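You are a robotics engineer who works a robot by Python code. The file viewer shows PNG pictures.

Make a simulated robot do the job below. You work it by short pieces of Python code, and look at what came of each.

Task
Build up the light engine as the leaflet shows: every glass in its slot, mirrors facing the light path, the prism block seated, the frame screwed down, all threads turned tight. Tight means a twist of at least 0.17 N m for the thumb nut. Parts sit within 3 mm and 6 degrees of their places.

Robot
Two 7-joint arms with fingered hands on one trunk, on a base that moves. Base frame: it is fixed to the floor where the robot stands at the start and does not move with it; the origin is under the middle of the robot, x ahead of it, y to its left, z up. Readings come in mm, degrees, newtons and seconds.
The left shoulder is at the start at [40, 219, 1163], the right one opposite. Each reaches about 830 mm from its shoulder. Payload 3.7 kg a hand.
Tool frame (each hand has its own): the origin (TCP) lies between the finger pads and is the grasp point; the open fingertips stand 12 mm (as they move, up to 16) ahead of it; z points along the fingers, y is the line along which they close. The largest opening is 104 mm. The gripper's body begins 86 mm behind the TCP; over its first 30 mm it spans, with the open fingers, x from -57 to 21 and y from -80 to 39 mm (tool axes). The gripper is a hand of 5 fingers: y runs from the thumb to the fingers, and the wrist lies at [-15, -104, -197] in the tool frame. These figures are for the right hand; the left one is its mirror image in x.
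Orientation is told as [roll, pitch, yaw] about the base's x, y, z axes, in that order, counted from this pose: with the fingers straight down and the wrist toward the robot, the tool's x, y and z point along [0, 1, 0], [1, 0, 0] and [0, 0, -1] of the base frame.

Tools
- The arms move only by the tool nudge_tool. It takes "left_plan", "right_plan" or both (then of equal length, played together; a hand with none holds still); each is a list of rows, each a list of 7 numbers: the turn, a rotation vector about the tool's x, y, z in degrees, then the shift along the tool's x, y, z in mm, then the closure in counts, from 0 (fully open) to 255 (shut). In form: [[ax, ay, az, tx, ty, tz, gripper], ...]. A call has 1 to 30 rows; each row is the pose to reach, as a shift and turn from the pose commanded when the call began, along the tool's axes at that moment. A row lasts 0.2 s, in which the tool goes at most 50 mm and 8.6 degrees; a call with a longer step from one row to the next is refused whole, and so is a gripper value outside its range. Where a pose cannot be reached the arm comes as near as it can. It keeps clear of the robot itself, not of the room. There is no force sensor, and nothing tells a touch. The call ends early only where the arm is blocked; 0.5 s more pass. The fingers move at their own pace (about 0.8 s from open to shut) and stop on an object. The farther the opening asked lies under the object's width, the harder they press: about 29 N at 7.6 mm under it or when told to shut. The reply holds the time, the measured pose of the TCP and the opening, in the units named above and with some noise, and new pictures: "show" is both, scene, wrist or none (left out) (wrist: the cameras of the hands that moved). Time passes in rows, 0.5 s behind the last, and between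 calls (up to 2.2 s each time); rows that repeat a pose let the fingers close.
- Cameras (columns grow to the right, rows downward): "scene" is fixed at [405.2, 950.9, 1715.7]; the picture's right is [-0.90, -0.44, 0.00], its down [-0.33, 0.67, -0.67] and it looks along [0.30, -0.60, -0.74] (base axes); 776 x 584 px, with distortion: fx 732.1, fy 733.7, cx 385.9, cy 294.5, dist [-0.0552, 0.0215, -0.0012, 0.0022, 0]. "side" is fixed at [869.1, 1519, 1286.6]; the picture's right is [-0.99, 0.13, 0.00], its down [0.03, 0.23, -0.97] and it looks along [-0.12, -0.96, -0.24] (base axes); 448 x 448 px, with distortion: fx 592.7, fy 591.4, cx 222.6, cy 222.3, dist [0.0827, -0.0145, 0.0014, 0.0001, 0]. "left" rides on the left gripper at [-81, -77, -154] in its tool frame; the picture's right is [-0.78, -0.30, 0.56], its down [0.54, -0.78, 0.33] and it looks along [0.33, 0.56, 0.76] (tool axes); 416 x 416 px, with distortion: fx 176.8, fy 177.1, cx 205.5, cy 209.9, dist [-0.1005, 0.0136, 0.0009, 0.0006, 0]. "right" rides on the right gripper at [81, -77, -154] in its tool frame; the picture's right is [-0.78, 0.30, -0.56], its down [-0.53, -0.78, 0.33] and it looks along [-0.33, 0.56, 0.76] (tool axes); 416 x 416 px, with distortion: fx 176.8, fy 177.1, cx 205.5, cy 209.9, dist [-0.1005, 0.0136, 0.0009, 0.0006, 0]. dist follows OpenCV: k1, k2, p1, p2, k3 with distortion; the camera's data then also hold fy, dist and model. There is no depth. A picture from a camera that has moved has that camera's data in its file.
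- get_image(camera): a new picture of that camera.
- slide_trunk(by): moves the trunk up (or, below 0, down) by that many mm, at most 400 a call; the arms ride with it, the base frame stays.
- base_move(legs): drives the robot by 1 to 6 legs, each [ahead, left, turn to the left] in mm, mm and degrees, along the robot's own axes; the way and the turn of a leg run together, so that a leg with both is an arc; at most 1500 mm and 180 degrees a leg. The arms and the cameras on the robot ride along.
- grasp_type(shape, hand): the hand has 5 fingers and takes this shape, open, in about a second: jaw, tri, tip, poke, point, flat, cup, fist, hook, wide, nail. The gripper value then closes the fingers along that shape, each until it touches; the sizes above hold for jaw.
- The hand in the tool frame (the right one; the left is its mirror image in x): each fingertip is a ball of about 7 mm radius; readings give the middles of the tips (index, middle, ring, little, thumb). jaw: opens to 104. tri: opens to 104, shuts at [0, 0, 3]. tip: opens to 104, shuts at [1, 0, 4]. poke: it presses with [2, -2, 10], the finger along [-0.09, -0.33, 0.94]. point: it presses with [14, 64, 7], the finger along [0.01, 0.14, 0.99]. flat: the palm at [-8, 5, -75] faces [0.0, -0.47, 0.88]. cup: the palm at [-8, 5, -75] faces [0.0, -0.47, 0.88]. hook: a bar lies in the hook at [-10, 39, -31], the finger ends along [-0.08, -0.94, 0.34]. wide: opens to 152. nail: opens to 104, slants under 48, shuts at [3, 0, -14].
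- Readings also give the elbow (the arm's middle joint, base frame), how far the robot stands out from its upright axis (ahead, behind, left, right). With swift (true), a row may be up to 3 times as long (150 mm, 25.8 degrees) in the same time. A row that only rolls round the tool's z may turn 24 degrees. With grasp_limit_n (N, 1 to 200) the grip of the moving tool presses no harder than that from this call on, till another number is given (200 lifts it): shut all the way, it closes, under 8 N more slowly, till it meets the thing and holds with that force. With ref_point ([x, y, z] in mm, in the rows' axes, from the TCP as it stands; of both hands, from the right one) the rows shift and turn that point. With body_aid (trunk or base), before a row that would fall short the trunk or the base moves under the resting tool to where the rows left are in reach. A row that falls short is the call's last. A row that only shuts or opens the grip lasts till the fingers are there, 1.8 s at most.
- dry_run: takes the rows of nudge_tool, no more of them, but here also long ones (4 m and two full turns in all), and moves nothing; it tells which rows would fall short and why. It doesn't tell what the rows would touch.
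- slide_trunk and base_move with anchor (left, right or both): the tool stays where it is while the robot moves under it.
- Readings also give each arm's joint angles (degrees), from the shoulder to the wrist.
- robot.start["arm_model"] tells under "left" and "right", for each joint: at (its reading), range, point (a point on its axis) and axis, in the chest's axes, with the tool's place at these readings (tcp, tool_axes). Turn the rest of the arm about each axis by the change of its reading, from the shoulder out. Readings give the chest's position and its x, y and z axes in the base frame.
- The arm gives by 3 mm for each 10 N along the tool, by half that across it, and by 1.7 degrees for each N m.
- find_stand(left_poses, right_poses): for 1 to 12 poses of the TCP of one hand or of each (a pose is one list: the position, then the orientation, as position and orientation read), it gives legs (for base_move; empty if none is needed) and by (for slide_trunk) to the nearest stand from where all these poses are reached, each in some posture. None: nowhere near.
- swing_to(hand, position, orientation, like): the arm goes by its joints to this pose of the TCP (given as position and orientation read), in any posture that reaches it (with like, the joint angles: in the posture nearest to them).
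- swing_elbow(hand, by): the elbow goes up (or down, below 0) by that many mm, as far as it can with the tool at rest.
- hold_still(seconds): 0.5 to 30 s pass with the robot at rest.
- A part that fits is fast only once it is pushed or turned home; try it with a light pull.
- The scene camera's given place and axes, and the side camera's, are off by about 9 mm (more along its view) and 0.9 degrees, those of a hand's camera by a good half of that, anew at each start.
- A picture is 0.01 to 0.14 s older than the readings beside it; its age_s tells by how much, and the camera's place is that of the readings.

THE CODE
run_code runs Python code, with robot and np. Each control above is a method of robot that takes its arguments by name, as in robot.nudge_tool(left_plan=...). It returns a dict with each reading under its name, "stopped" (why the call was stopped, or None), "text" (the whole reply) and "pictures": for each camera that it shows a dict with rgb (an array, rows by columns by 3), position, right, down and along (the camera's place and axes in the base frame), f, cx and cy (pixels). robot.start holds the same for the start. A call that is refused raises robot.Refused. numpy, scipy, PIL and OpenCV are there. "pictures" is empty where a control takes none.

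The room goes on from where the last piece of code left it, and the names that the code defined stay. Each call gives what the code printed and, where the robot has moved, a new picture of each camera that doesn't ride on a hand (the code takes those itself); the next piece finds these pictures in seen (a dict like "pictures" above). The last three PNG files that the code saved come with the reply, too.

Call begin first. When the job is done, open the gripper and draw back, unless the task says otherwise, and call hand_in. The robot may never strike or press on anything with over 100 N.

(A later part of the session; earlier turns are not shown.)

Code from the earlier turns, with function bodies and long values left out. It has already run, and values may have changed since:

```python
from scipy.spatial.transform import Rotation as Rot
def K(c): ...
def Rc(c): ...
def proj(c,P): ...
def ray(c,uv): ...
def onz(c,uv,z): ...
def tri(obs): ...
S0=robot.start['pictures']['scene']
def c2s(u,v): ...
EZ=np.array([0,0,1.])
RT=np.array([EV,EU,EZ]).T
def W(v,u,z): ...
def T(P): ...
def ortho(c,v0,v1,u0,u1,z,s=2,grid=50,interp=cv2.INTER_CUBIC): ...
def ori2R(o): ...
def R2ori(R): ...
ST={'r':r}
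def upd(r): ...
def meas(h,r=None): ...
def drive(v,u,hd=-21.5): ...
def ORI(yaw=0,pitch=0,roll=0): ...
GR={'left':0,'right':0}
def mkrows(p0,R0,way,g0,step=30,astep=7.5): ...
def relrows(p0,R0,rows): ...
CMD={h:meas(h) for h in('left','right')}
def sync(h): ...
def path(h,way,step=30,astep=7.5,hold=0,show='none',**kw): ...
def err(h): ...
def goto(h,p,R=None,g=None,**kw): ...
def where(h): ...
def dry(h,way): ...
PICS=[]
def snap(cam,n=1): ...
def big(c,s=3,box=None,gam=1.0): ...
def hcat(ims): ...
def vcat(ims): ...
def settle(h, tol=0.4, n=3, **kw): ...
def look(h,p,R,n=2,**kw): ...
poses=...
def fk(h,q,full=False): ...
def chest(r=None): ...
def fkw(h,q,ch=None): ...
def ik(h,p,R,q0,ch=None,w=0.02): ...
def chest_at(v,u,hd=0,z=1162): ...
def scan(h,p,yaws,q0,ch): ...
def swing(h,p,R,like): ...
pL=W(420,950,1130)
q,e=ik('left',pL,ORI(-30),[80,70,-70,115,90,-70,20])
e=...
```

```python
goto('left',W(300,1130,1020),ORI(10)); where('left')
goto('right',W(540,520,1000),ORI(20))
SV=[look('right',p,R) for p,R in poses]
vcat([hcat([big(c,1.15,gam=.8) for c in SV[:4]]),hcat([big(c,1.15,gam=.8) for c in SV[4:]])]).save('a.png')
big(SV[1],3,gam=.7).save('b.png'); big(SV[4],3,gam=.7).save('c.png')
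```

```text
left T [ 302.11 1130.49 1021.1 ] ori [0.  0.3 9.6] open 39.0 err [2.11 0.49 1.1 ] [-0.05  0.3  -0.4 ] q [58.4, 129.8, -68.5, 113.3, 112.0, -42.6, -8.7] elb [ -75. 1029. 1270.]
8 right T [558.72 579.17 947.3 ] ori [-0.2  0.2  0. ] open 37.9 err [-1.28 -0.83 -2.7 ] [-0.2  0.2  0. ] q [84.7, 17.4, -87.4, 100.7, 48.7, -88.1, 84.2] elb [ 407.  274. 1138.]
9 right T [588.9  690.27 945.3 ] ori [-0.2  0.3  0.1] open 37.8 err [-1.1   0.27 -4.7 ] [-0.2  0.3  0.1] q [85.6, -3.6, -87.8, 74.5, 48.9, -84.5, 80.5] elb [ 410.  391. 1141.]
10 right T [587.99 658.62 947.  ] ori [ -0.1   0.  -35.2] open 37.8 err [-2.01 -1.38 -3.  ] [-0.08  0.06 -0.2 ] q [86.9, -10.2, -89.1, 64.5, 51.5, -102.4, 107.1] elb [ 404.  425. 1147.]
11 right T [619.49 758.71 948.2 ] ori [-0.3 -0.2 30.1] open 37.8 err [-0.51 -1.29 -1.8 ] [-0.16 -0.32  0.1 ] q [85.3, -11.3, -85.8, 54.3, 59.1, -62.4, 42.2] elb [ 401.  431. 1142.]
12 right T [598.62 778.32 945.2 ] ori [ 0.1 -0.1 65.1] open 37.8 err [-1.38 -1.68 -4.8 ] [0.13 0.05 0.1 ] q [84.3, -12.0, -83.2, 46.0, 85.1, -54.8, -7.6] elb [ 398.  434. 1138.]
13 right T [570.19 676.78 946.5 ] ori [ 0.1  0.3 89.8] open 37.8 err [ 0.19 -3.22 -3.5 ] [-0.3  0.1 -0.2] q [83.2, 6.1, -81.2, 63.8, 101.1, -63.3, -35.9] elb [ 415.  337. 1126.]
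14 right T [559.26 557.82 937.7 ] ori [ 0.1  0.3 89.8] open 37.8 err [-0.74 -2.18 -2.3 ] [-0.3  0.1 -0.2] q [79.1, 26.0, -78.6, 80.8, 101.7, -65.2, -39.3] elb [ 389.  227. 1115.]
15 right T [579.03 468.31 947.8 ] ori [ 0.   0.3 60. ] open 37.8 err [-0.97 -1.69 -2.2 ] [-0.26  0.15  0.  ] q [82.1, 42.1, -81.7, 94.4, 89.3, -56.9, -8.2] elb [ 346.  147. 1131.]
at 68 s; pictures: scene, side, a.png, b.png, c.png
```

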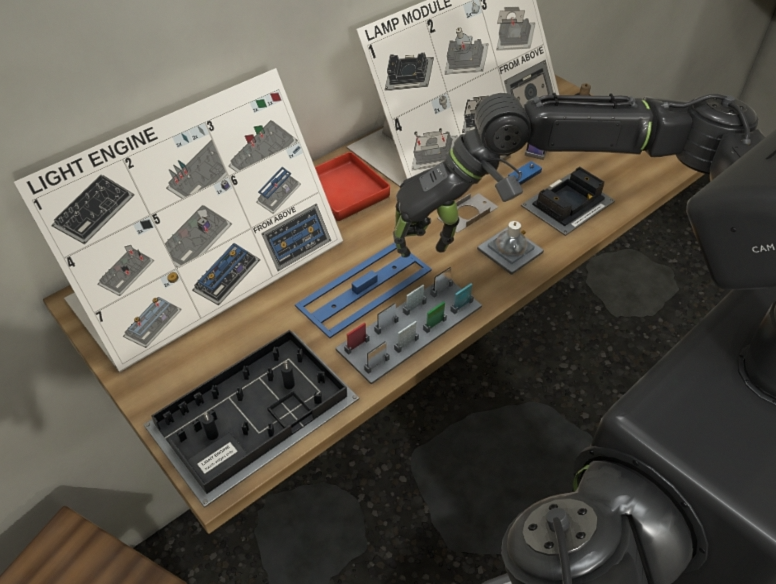

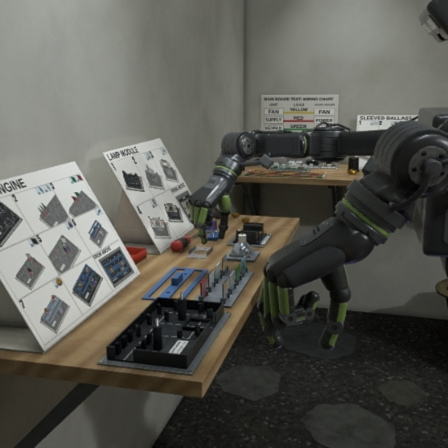

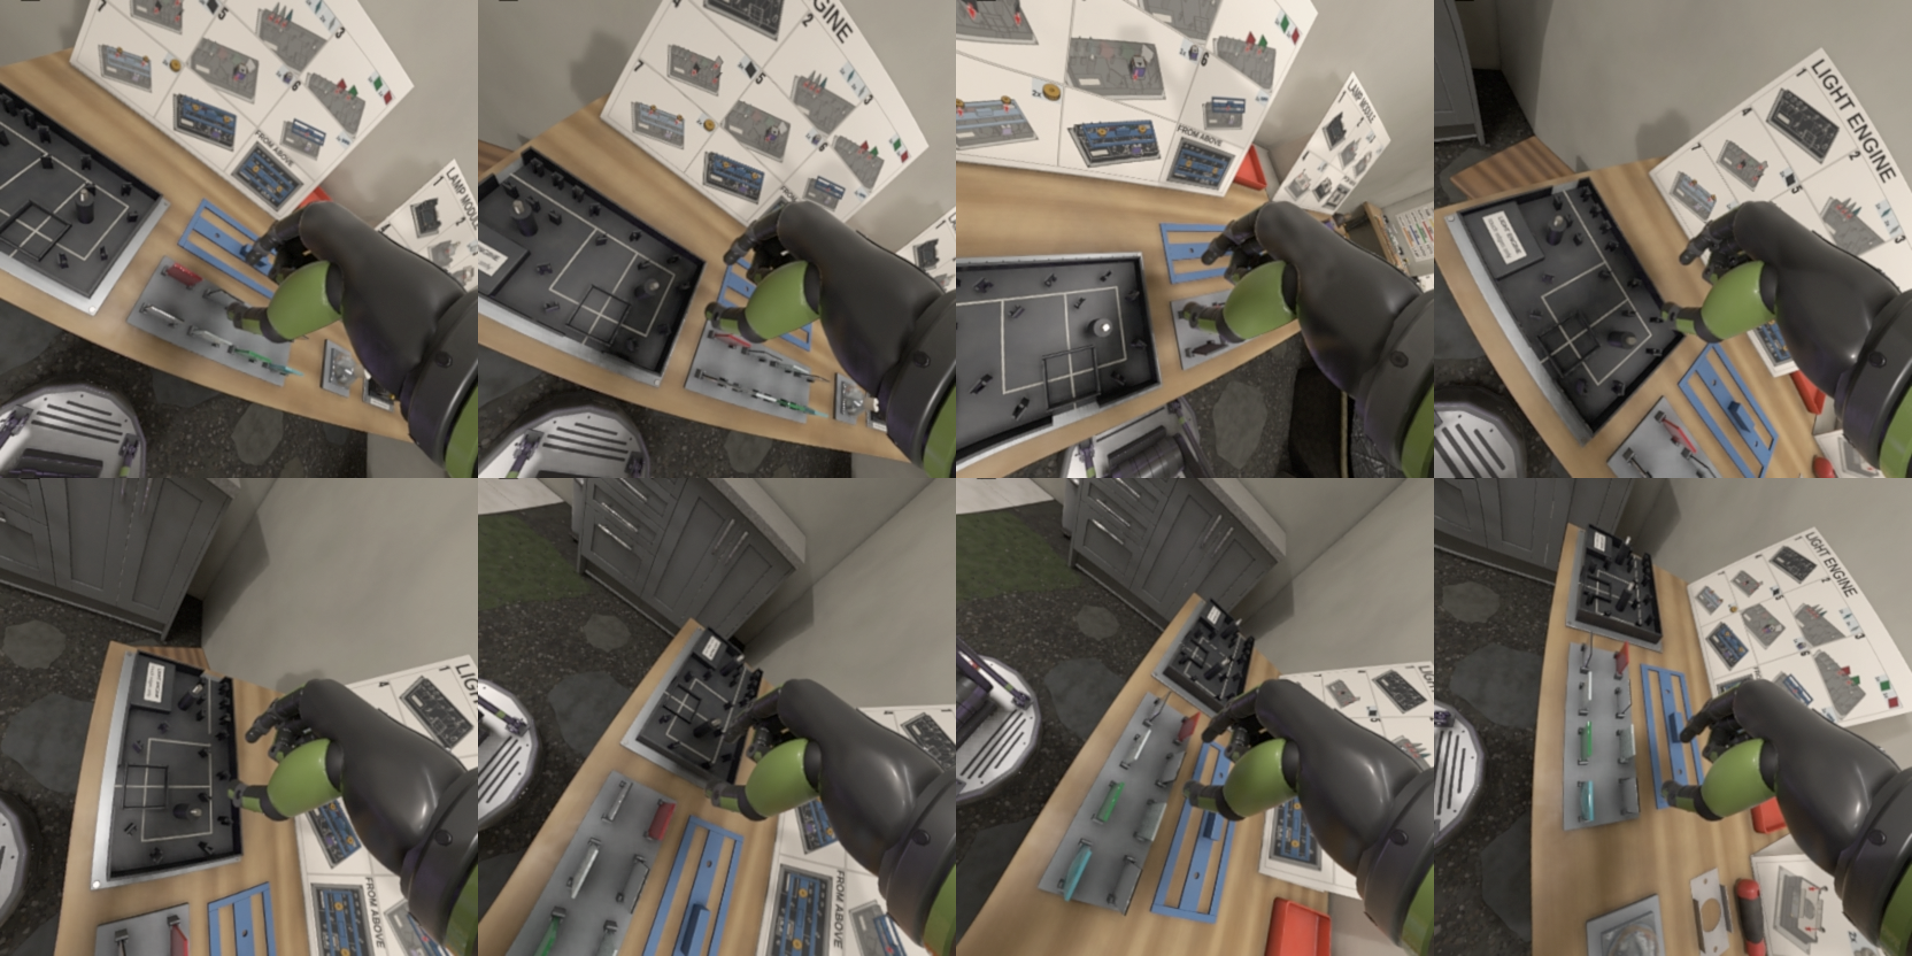

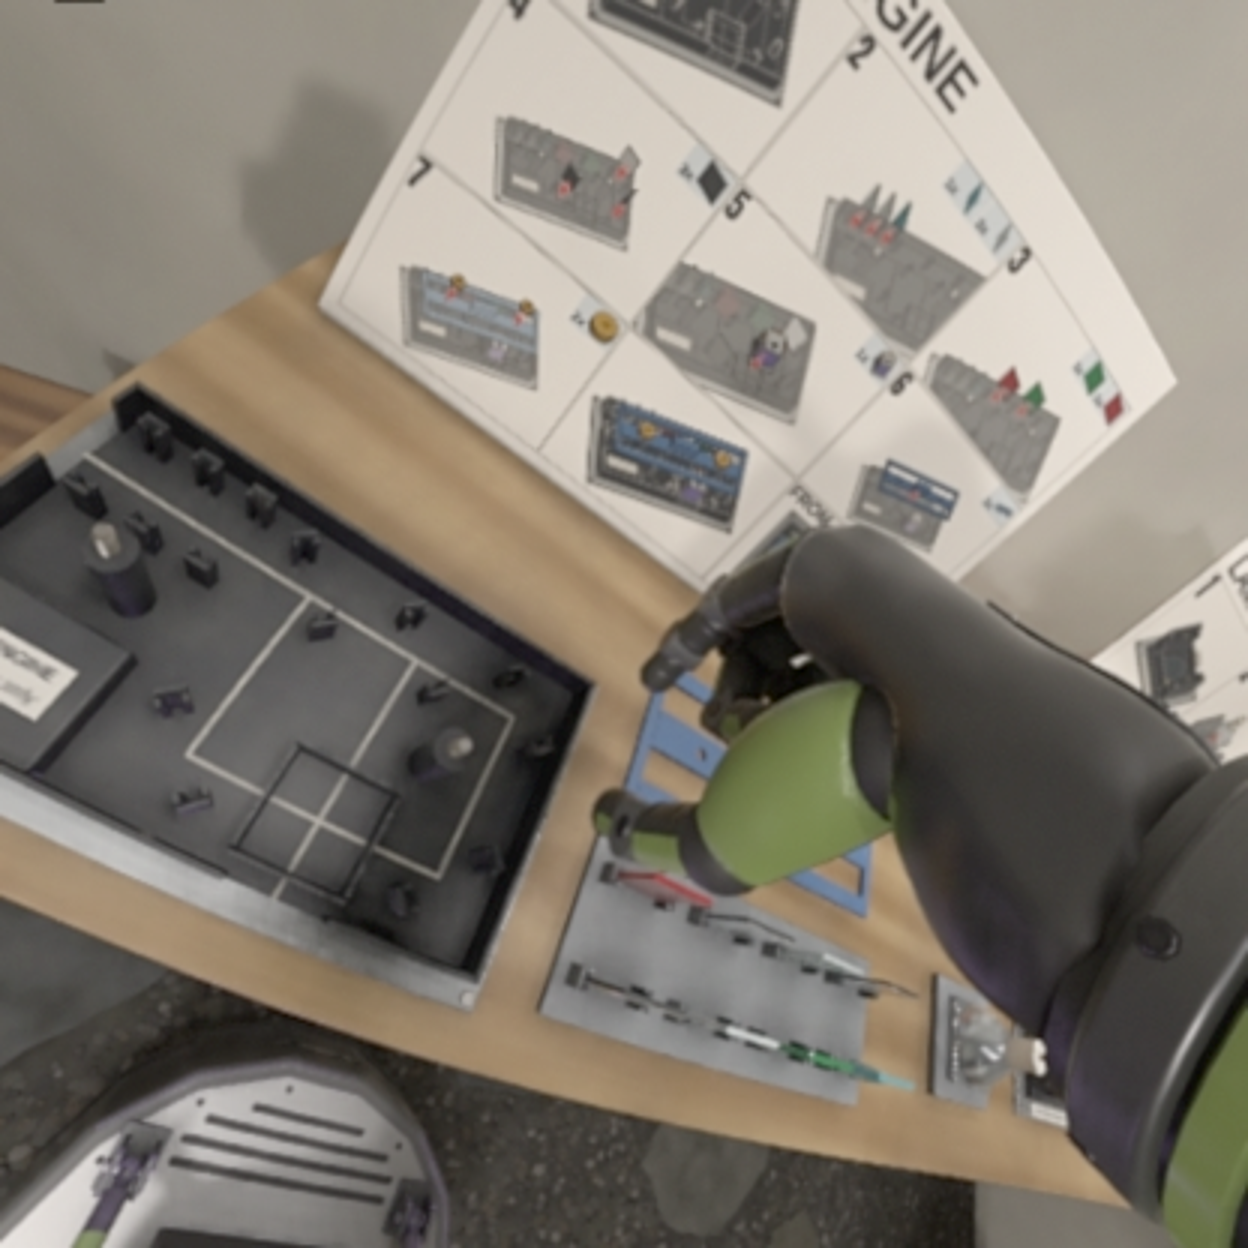

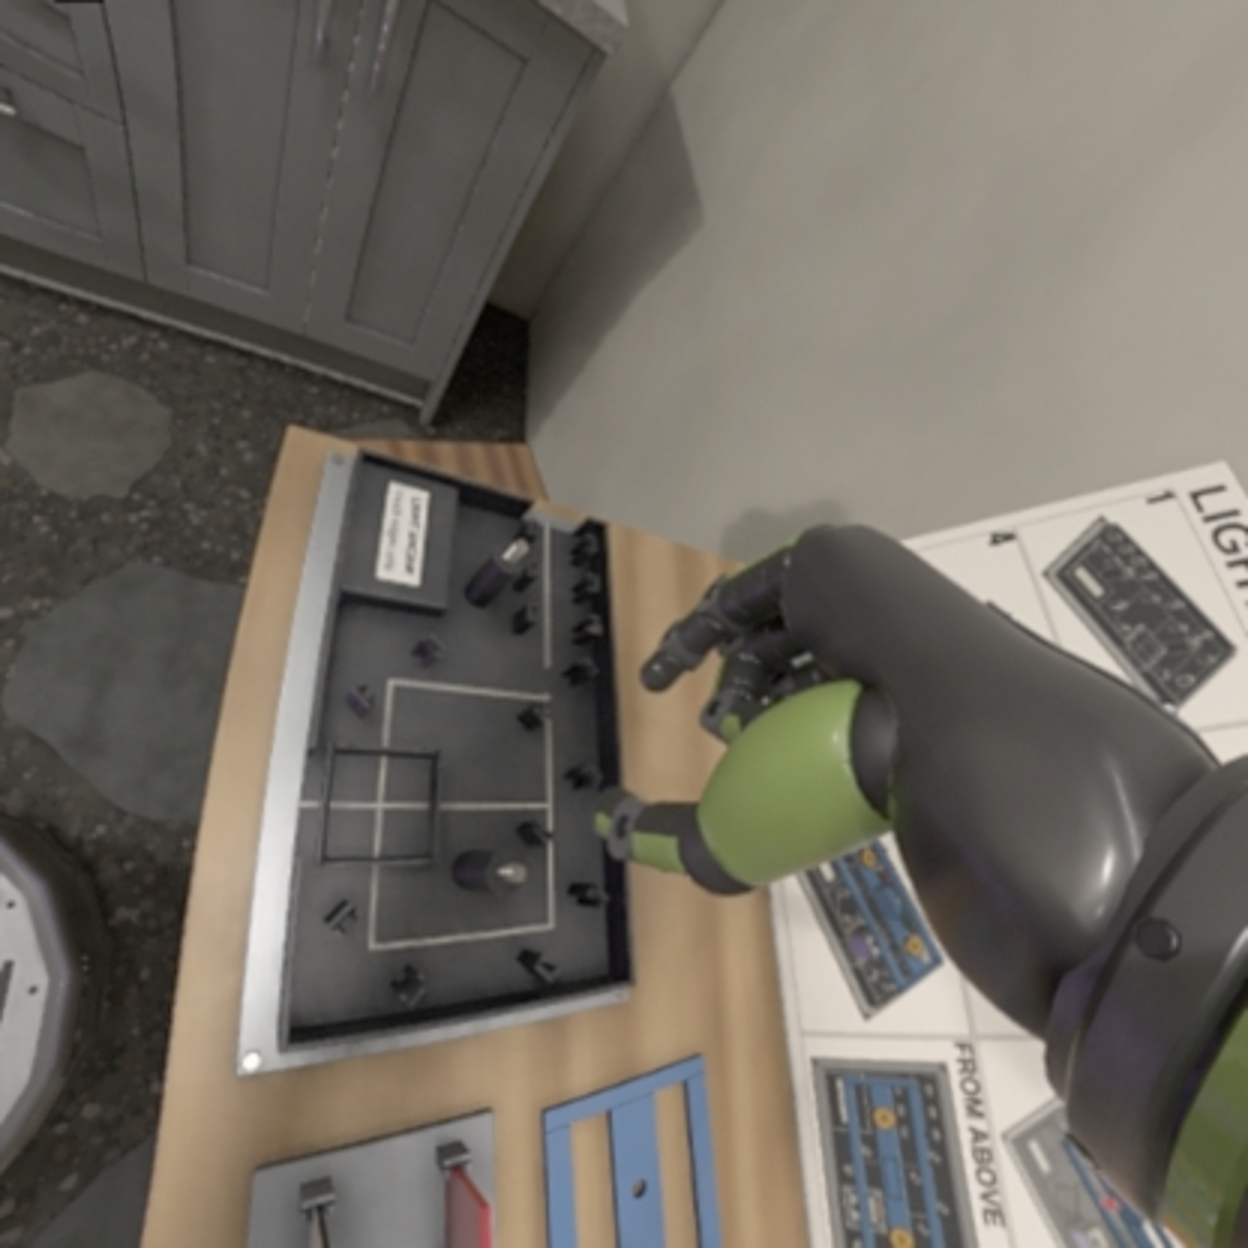

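```python
def b2(u,v,s=3,o=(0,0)): return ((u+.5)/s-.5+o[0],(v+.5)/s-.5+o[1])
for a_,b_,s_ in [((189,755),(391,682),(517,852)),((317,821),(380,805),(637,769)),((439,877),(372,946),(761,688)),((512,719),(552,925),(634,556)),((413,661),(550,805),(520,633))]:
    P,e=tri([(PICS[9],b2(*a_)),(PICS[12],b2(*b_))]); print(T(P),e, T(onz(S0,c2s(*s_),P[2])))
ims=[ortho(PICS[i],480,700,620,940,846,2) for i in (8,9,10,11,12,13)]
vcat([hcat(ims[:3]),hcat(ims[3:])]).save('a.png')
```

```text
[530.43 800.33 902.75] [[1.8, -0.6], [-1.0, -1.0]] [[497.36 824.64 902.75]]
[529.97 756.88 902.23] [[1.9, -0.7], [-1.3, -1.2]] [[497.22 776.66 902.23]]
[529.27 713.38 907.9 ] [[1.3, -0.7], [-1.2, -1.0]] [[491.89 728.44 907.9 ]]
[592.26 712.88 907.31] [[1.2, -0.5], [-1.1, -0.8]] [[564.47 726.87 907.31]]
[594.1  756.68 903.68] [[1.8, -0.6], [-1.4, -1.1]] [[566.53 774.15 903.68]]
at 68 s; pictures: a.png
```

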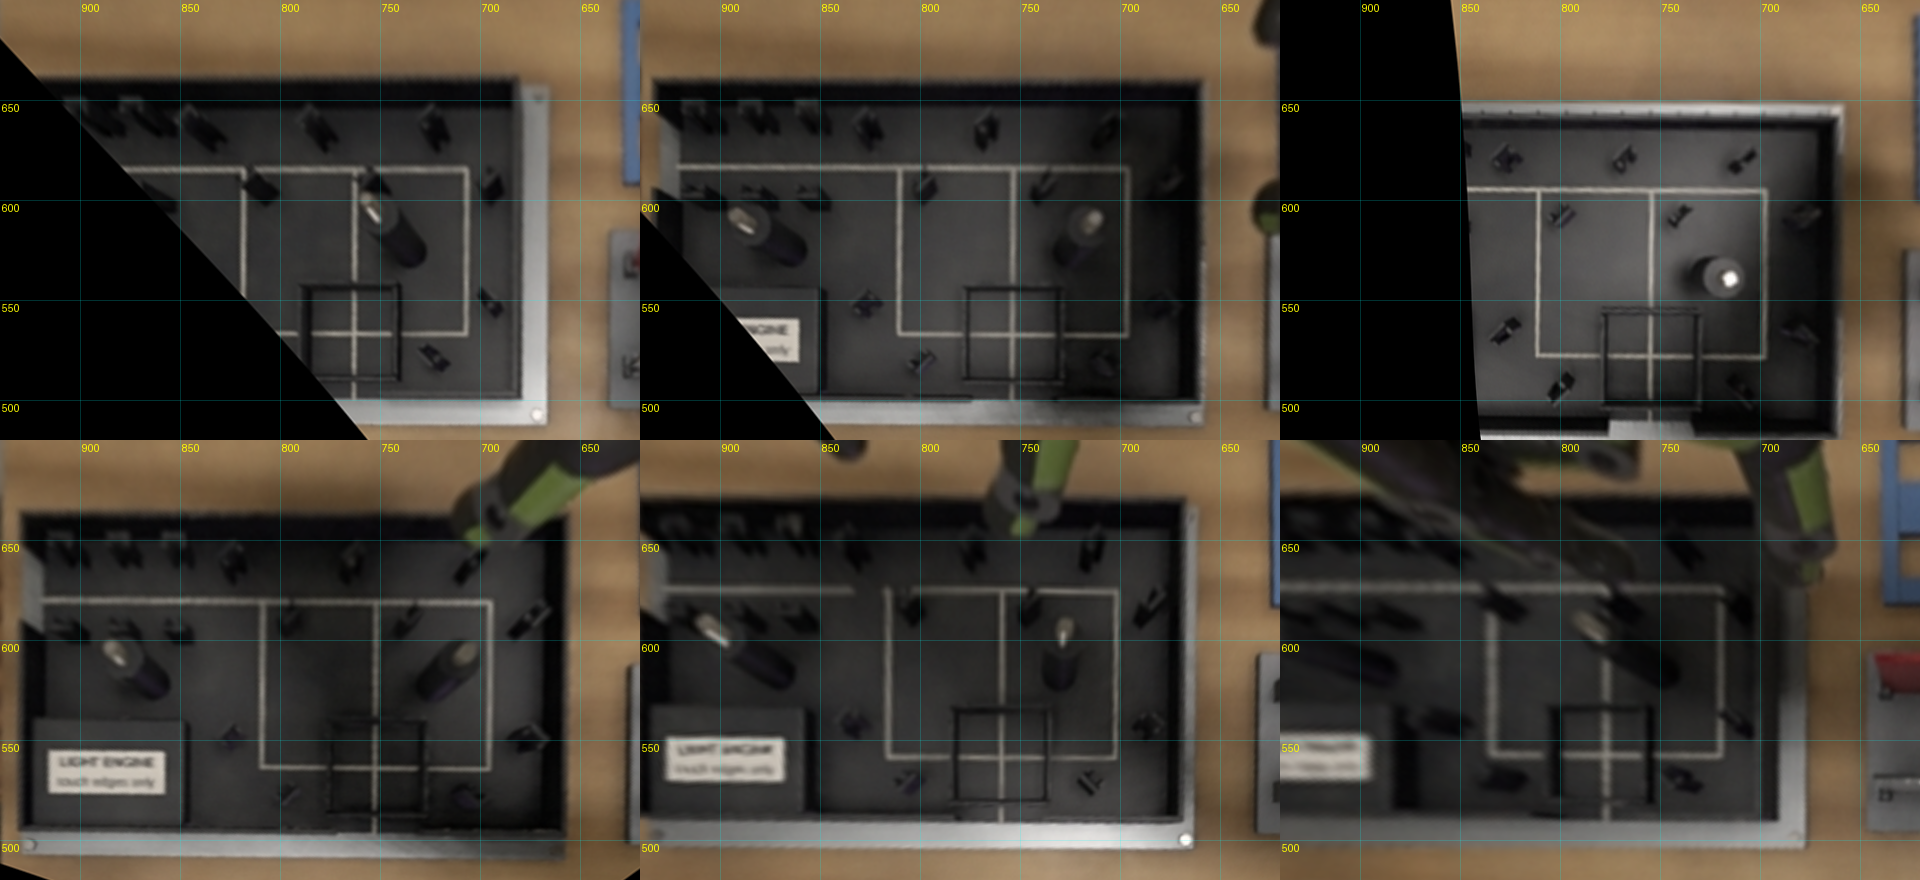

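```python
CAL={'left':np.zeros(6),'right':np.zeros(6),'scene':np.zeros(6),'side':np.zeros(6)}
def fix(c,x=None,d=None):
    # correction in the camera's own axes: rotation (deg), shift (mm)
    x=CAL[c['cam']] if x is None else x
    if d is not None: x=x+d
    R=Rc(c); o=dict(c); o['position']=c['position']+R.T@x[3:]
    Rn=Rot.from_rotvec(np.radians(x[:3])).as_matrix().T@R
    o['right'],o['down'],o['along']=Rn; return o
O={8:dict(FR=(467,170),NR=(467,334),MF=(354,170),X=(354,334),LF=(244,170),sNR=(537,414),sFR=(539,98)),
9:dict(FR=(488,169),NR=(488,335),MF=(373,168),X=(373,334),LF=(259,168),LN=(259,334),sNR=(556,417)),
10:dict(FR=(486,191),NR=(485,357),MF=(372,190),X=(371,356),LF=(258,189),LN=(257,355),sFR=(556,111)),
11:dict(FR=(491,163),NR=(489,329),MF=(376,162),X=(375,328),LF=(262,161),LN=(262,327),sNL=(29,404)),
12:dict(FR=(477,151),NR=(476,318),MF=(362,151),X=(362,318),LN=(248,318),sNR=(546,400),sNL=(17,394)),
13:dict(FR=(441,149),NR=(441,316),X=(326,316),LN=(212,315))}
OBS=[]
for i,d in O.items():
    for n,(x,y) in d.items(): OBS.append((i,n,proj(PICS[i],W(700-y/2,940-x/2,846))[0]))
def ba(OBS,cams,P0=None,perview=None,loss='soft_l1',verbose=True):
    names=sorted({o[1] for o in OBS},key=str); ni={n:k for k,n in enumerate(names)}
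    views=sorted({o[0] for o in OBS}); 
    P=np.array([ (P0[n] if P0 and n in P0 else tri([(fix(PICS[i]),uv) for i,m,uv in OBS if m==n])[0]) for n in names])
    by={i:(np.array([ni[m] for j,m,uv in OBS if j==i]),np.array([uv for j,m,uv in OBS if j==i])) for i in views}
    pv=[i for i in views if PICS[i]['cam'] in('left','right')] if perview else []
    nc=6*len(cams); nv=6*len(pv)
    def unpack(x):
        cal=dict(CAL); cal.update({c:x[6*k:6*k+6] for k,c in enumerate(cams)})
        return cal,{i:x[nc+6*k:nc+6*k+6] for k,i in enumerate(pv)},x[nc+nv:].reshape(-1,3)
    def f(x):
        cal,dv,P=unpack(x); r=[]
        for i in views: r.append((proj(fix(PICS[i],cal[PICS[i]['cam']],dv.get(i)),P[by[i][0]])-by[i][1]).ravel())
        for c in cams: r.append(0.25*cal[c]/np.array([.7]*3+[7]*3))
        for i in pv: r.append(0.25*dv[i]/np.array([perview[0]]*3+[perview[1]]*3))
        return np.concatenate(r)
    x0=np.r_[np.concatenate([CAL[c] for c in cams]) if cams else [],np.zeros(nv),P.ravel()]
    from scipy.sparse import lil_matrix
    m=len(f(x0)); A=lil_matrix((m,len(x0)),dtype=int); r0=0
    for i in views:
        n=len(by[i][0])
        if PICS[i]['cam'] in cams: k=cams.index(PICS[i]['cam']); A[r0:r0+2*n,6*k:6*k+6]=1
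        if i in pv: k=pv.index(i); A[r0:r0+2*n,nc+6*k:nc+6*k+6]=1
        for j,k in enumerate(by[i][0]): A[r0+2*j:r0+2*j+2,nc+nv+3*k:nc+nv+3*k+3]=1
        r0+=2*n
    for k in range(nc+nv): A[r0+k,k]=1
    from scipy.optimize._numdiff import approx_derivative,group_columns
    import scipy.sparse as sp, scipy.sparse.linalg as spl
    A=A.tocsr(); g=group_columns(A); x=x0
    for it in range(12):
        r=f(x); J=approx_derivative(f,x,sparsity=(A,g),abs_step=1e-4,method='2-point')
        w=np.ones(m); w[:r0]=1/(1+(r[:r0]/0.5)**2)**(0.5 if it<4 else 1) if it>1 else 1
        H=(J.T@sp.diags(w)@J+1e-7*sp.eye(len(x))).tocsc(); x=x-spl.spsolve(H,J.T@(w*r))
    cal,dv,P=unpack(x); r=f(x); r0=0; res={}
    for i in views:
        n=len(by[i][0]); res[i]=r[r0:r0+2*n].reshape(-1,2); r0+=2*n
    if verbose:
        cov=np.linalg.inv(H.toarray())*0.25**2; sd=np.sqrt(np.diag(cov))
        for k,c in enumerate(cams): print(c,cal[c],'+-',sd[6*k:6*k+6])
        print({i:(len(res[i]),round(float(np.median(np.linalg.norm(res[i],axis=1))),2)) for i in views})
    return cal,dv,dict(zip(names,P)),res
cal,dv,PT,res=ba(OBS,['right'])
for n,p in PT.items(): print(n,T(p))
```

```text
right [-0.14 -0.76  1.02 -6.33  0.4   7.18] +- [0.19 0.18 0.13 3.84 2.42 5.18]
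{8: (7, 0.29), 9: (7, 0.76), 10: (7, 0.27), 11: (7, 0.46), 12: (7, 0.24), 13: (4, 0.49)}
FR [606.24 708.13 858.14]
LF [608.58 812.64 856.97]
LN [532.3  813.38 858.66]
MF [607.19 760.35 857.98]
NR [530.82 709.23 858.25]
X [531.4  761.26 858.65]
sFR [643.72 673.21 851.99]
sNL [497.83 925.75 851.1 ]
sNR [493.25 677.3  855.25]
at 68 s; pictures: none, as the robot has not moved
```

```python
def handpts(h):
    s=1 if h=='right' else -1
    # centre, radius (tool frame)
    L=[((0,27,4),10),((0,-27,3),10),((0,45,-30),14),((0,-48,-30),14),((0,35,-70),22),((0,-45,-70),22),((-30,10,-55),25),((-45,10,-70),22),((-15,-10,-100),42),((-15,-55,-135),45),((-15,-104,-197),65),((81,-77,-154),32)]
    return np.array([(s*p[0],p[1],p[2]) for p,r in L],float),np.array([r for p,r in L],float)
def clear(h,p,R,top=915):
    c,r=handpts(h); X=T(p+c@R.T)
    dz=np.where(X[:,0]>440-r,X[:,2]-top,999)-r
    dl=(-0.9*(X[:,0]-752)+0.433*(X[:,2]-850))-r
    return round(float(dz.min())),round(float(dl.min()))
CAMP={'right':np.array([81,-77,-154.]),'left':np.array([-81,-77,-154.])}
def campose(h,C,R): return C-R@CAMP[h],R
cand=[(W(600,480,1090),ORI(-55,0,0)),
      (W(560,540,1050),ORI(0,-20,-25)),(W(540,600,1060),ORI(20,-30,0)),(W(560,740,1050),ORI(0,-15,-30)),
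      (W(590,780,1060),ORI(-10,-10,-25)),(W(520,760,1060),ORI(20,-30,0)),(W(500,700,1120),ORI(30,15,15)),(W(520,600,1130),ORI(60,10,25)),
      (W(480,660,1080),ORI(60,-15,25)),(W(560,640,1130),ORI(10,20,0)),(W(660,640,1130),ORI(-10,-15,-20))]
P2=[campose('right',C,R) for C,R in cand]
q=ST['r']['right_joint angles']
for p,R in P2:
    q,e=ik('right',p,R,q); print(T(p).round(0),clear('right',p,R),q.round(0),round(e,1))
print(dry('right',P2))
```

```text
[578. 370. 936.] (7, 168) [  80.   34.  -82.  100.   48. -111.  114.] 0.0
[668. 402. 977.] (41, 99) [  91.   29. -101.   97.   28.  -87.   73.] 0.0
[703. 573. 965.] (24, 67) [ 83.  24. -94.  88.  18. -47.  78.] 0.0
[658. 593. 980.] (46, 108) [ 89.  -7. -96.  65.  34. -96.  66.] 0.0
[659. 627. 970.] (37, 100) [ 87. -19. -92.  43.  37. -95.  66.] 0.0
[683. 733. 965.] (24, 85) [ 80.  -2. -90.  69.  16. -55.  77.] 0.0
[546. 682. 936.] (0, 173) [ 76.   5. -72.  75.  68. -76.  44.] 0.0
[550. 635. 945.] (12, 157) [ 71.   9. -61.  65.  86. -80.   1.] 0.0
[547. 759. 932.] (-3, 164) [ 61.   1. -58.  67.  81. -54.  -7.] 0.0
[593. 564. 959.] (21, 135) [ 79.  11. -68.  74.  60. -94.  48.] 0.0
[ 741.  495. 1037.] (102, 59) [ 90.   3. -83.  56.  32. -88.  58.] 0.0
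every row is in reach
right fingertips at the last pose, as now bent (base frame): [[893.0, 166.0, 1038.0], [862.0, 196.0, 1079.0], [850.0, 189.0, 1091.0], [842.0, 184.0, 1101.0], [849.0, 194.0, 1025.0]]
at 68 s; pictures: scene, side
```

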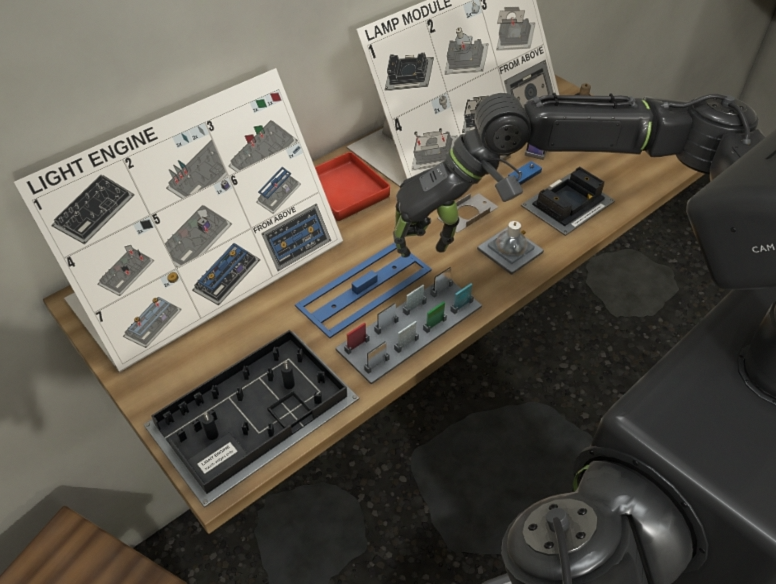

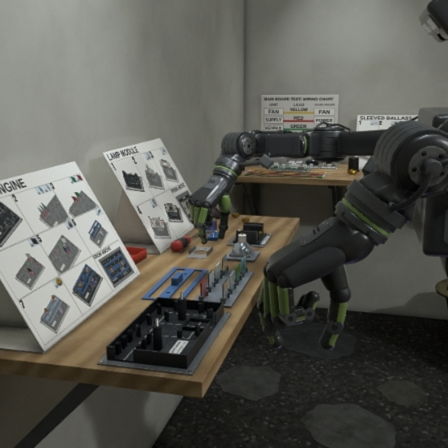

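```python
def lifted(h,p,R,m=25):
    d=clear(h,p,R)[0]; return (p+EZ*max(0,m-d),R)
P2=[lifted('right',p,R) for p,R in P2]
SV2=[look('right',p,R) for p,R in P2]
vcat([hcat([big(c,1.15,gam=.8) for c in SV2[k:k+4]]) for k in (0,4,8)]).save('a.png')
big(SV2[1],3,gam=.8).save('b.png'); big(SV2[4],3,gam=.6).save('c.png')
```

```text
16 right T [575.64 369.66 951.6 ] ori [  0.   -0.1 -55. ] open 37.8 err [-2.17 -0.81 -2.4 ] [-0.08 -0.06 -0.  ] q [86.9, 35.0, -88.8, 100.9, 54.8, -108.5, 116.7] elb [ 377.  180. 1152.]
17 right T [667.43 401.67 976.4 ] ori [-25.3 -20.    0.2] open 37.8 err [-0.95  0.17 -0.95] [-0.28 -0.    0.1 ] q [97.6, 28.3, -108.9, 98.0, 32.3, -84.0, 78.0] elb [ 386.  213. 1193.]
18 right T [702.01 572.89 963.1 ] ori [ -0.3 -30.   20.2] open 37.8 err [-0.71 -0.13 -3.03] [-0.24 -0.09  0.05] q [86.7, 24.0, -100.2, 88.9, 17.9, -45.8, 83.7] elb [ 397.  238. 1142.]
19 right T [657.27 594.72 976.8 ] ori [-29.9 -15.   -0. ] open 37.8 err [-1.14  1.87 -3.43] [ 0.1  -0.    0.03] q [93.1, -6.8, -103.0, 66.2, 40.6, -93.3, 70.9] elb [ 409.  407. 1175.]
20 right T [657.99 627.37 966.4 ] ori [-25.2 -10.  -10. ] open 37.8 err [-0.65  0.11 -3.23] [-0.19  0.03 -0.03] q [87.8, -17.6, -94.5, 45.0, 39.4, -94.5, 67.2] elb [ 391.  462. 1154.]
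21 right T [681.07 732.57 964.3 ] ori [ -0.3 -29.9  20. ] open 37.8 err [-1.66 -0.45 -1.83] [-0.28  0.01 -0.15] q [80.9, -1.6, -92.0, 70.6, 16.9, -55.2, 79.1] elb [ 410.  377. 1109.]
22 right T [542.9  681.07 958.8 ] ori [14.7 15.1 29.9] open 37.8 err [-2.66 -0.92 -2.34] [-0.3  -0.06 -0.02] q [84.7, 7.0, -80.3, 76.9, 77.3, -72.5, 47.4] elb [ 412.  331. 1130.]
23 right T [550.65 635.45 957.  ] ori [25.1 10.  60. ] open 37.8 err [ 0.62  0.08 -1.47] [ 0.05  0.09 -0.02] q [77.9, 11.8, -71.0, 66.9, 96.6, -74.1, 1.9] elb [ 408.  305. 1102.]
24 right T [545.63 760.26 957.3 ] ori [ 25.  -14.7  60.1] open 37.8 err [-1.26  1.05 -2.75] [-0.26  0.15  0.1 ] q [69.1, 4.5, -67.6, 69.9, 89.4, -49.5, -2.5] elb [ 396.  344. 1053.]
25 right T [594.82 562.7  960.8 ] ori [-0.2 20.  10. ] open 37.8 err [ 1.37 -0.95 -2.15] [-0.19 -0.03  0.07] q [88.6, 13.6, -83.6, 74.4, 73.7, -85.0, 51.7] elb [ 410.  296. 1156.]
26 right T [ 739.72  492.9  1035.6 ] ori [-20.2 -14.8  -9.9] open 37.8 err [-0.99 -2.1  -1.31] [-0.16  0.23  0.05] q [97.6, 4.0, -97.7, 57.1, 45.2, -83.4, 63.8] elb [ 411.  344. 1200.]
at 95 s; pictures: scene, side, a.png, b.png, c.png
```

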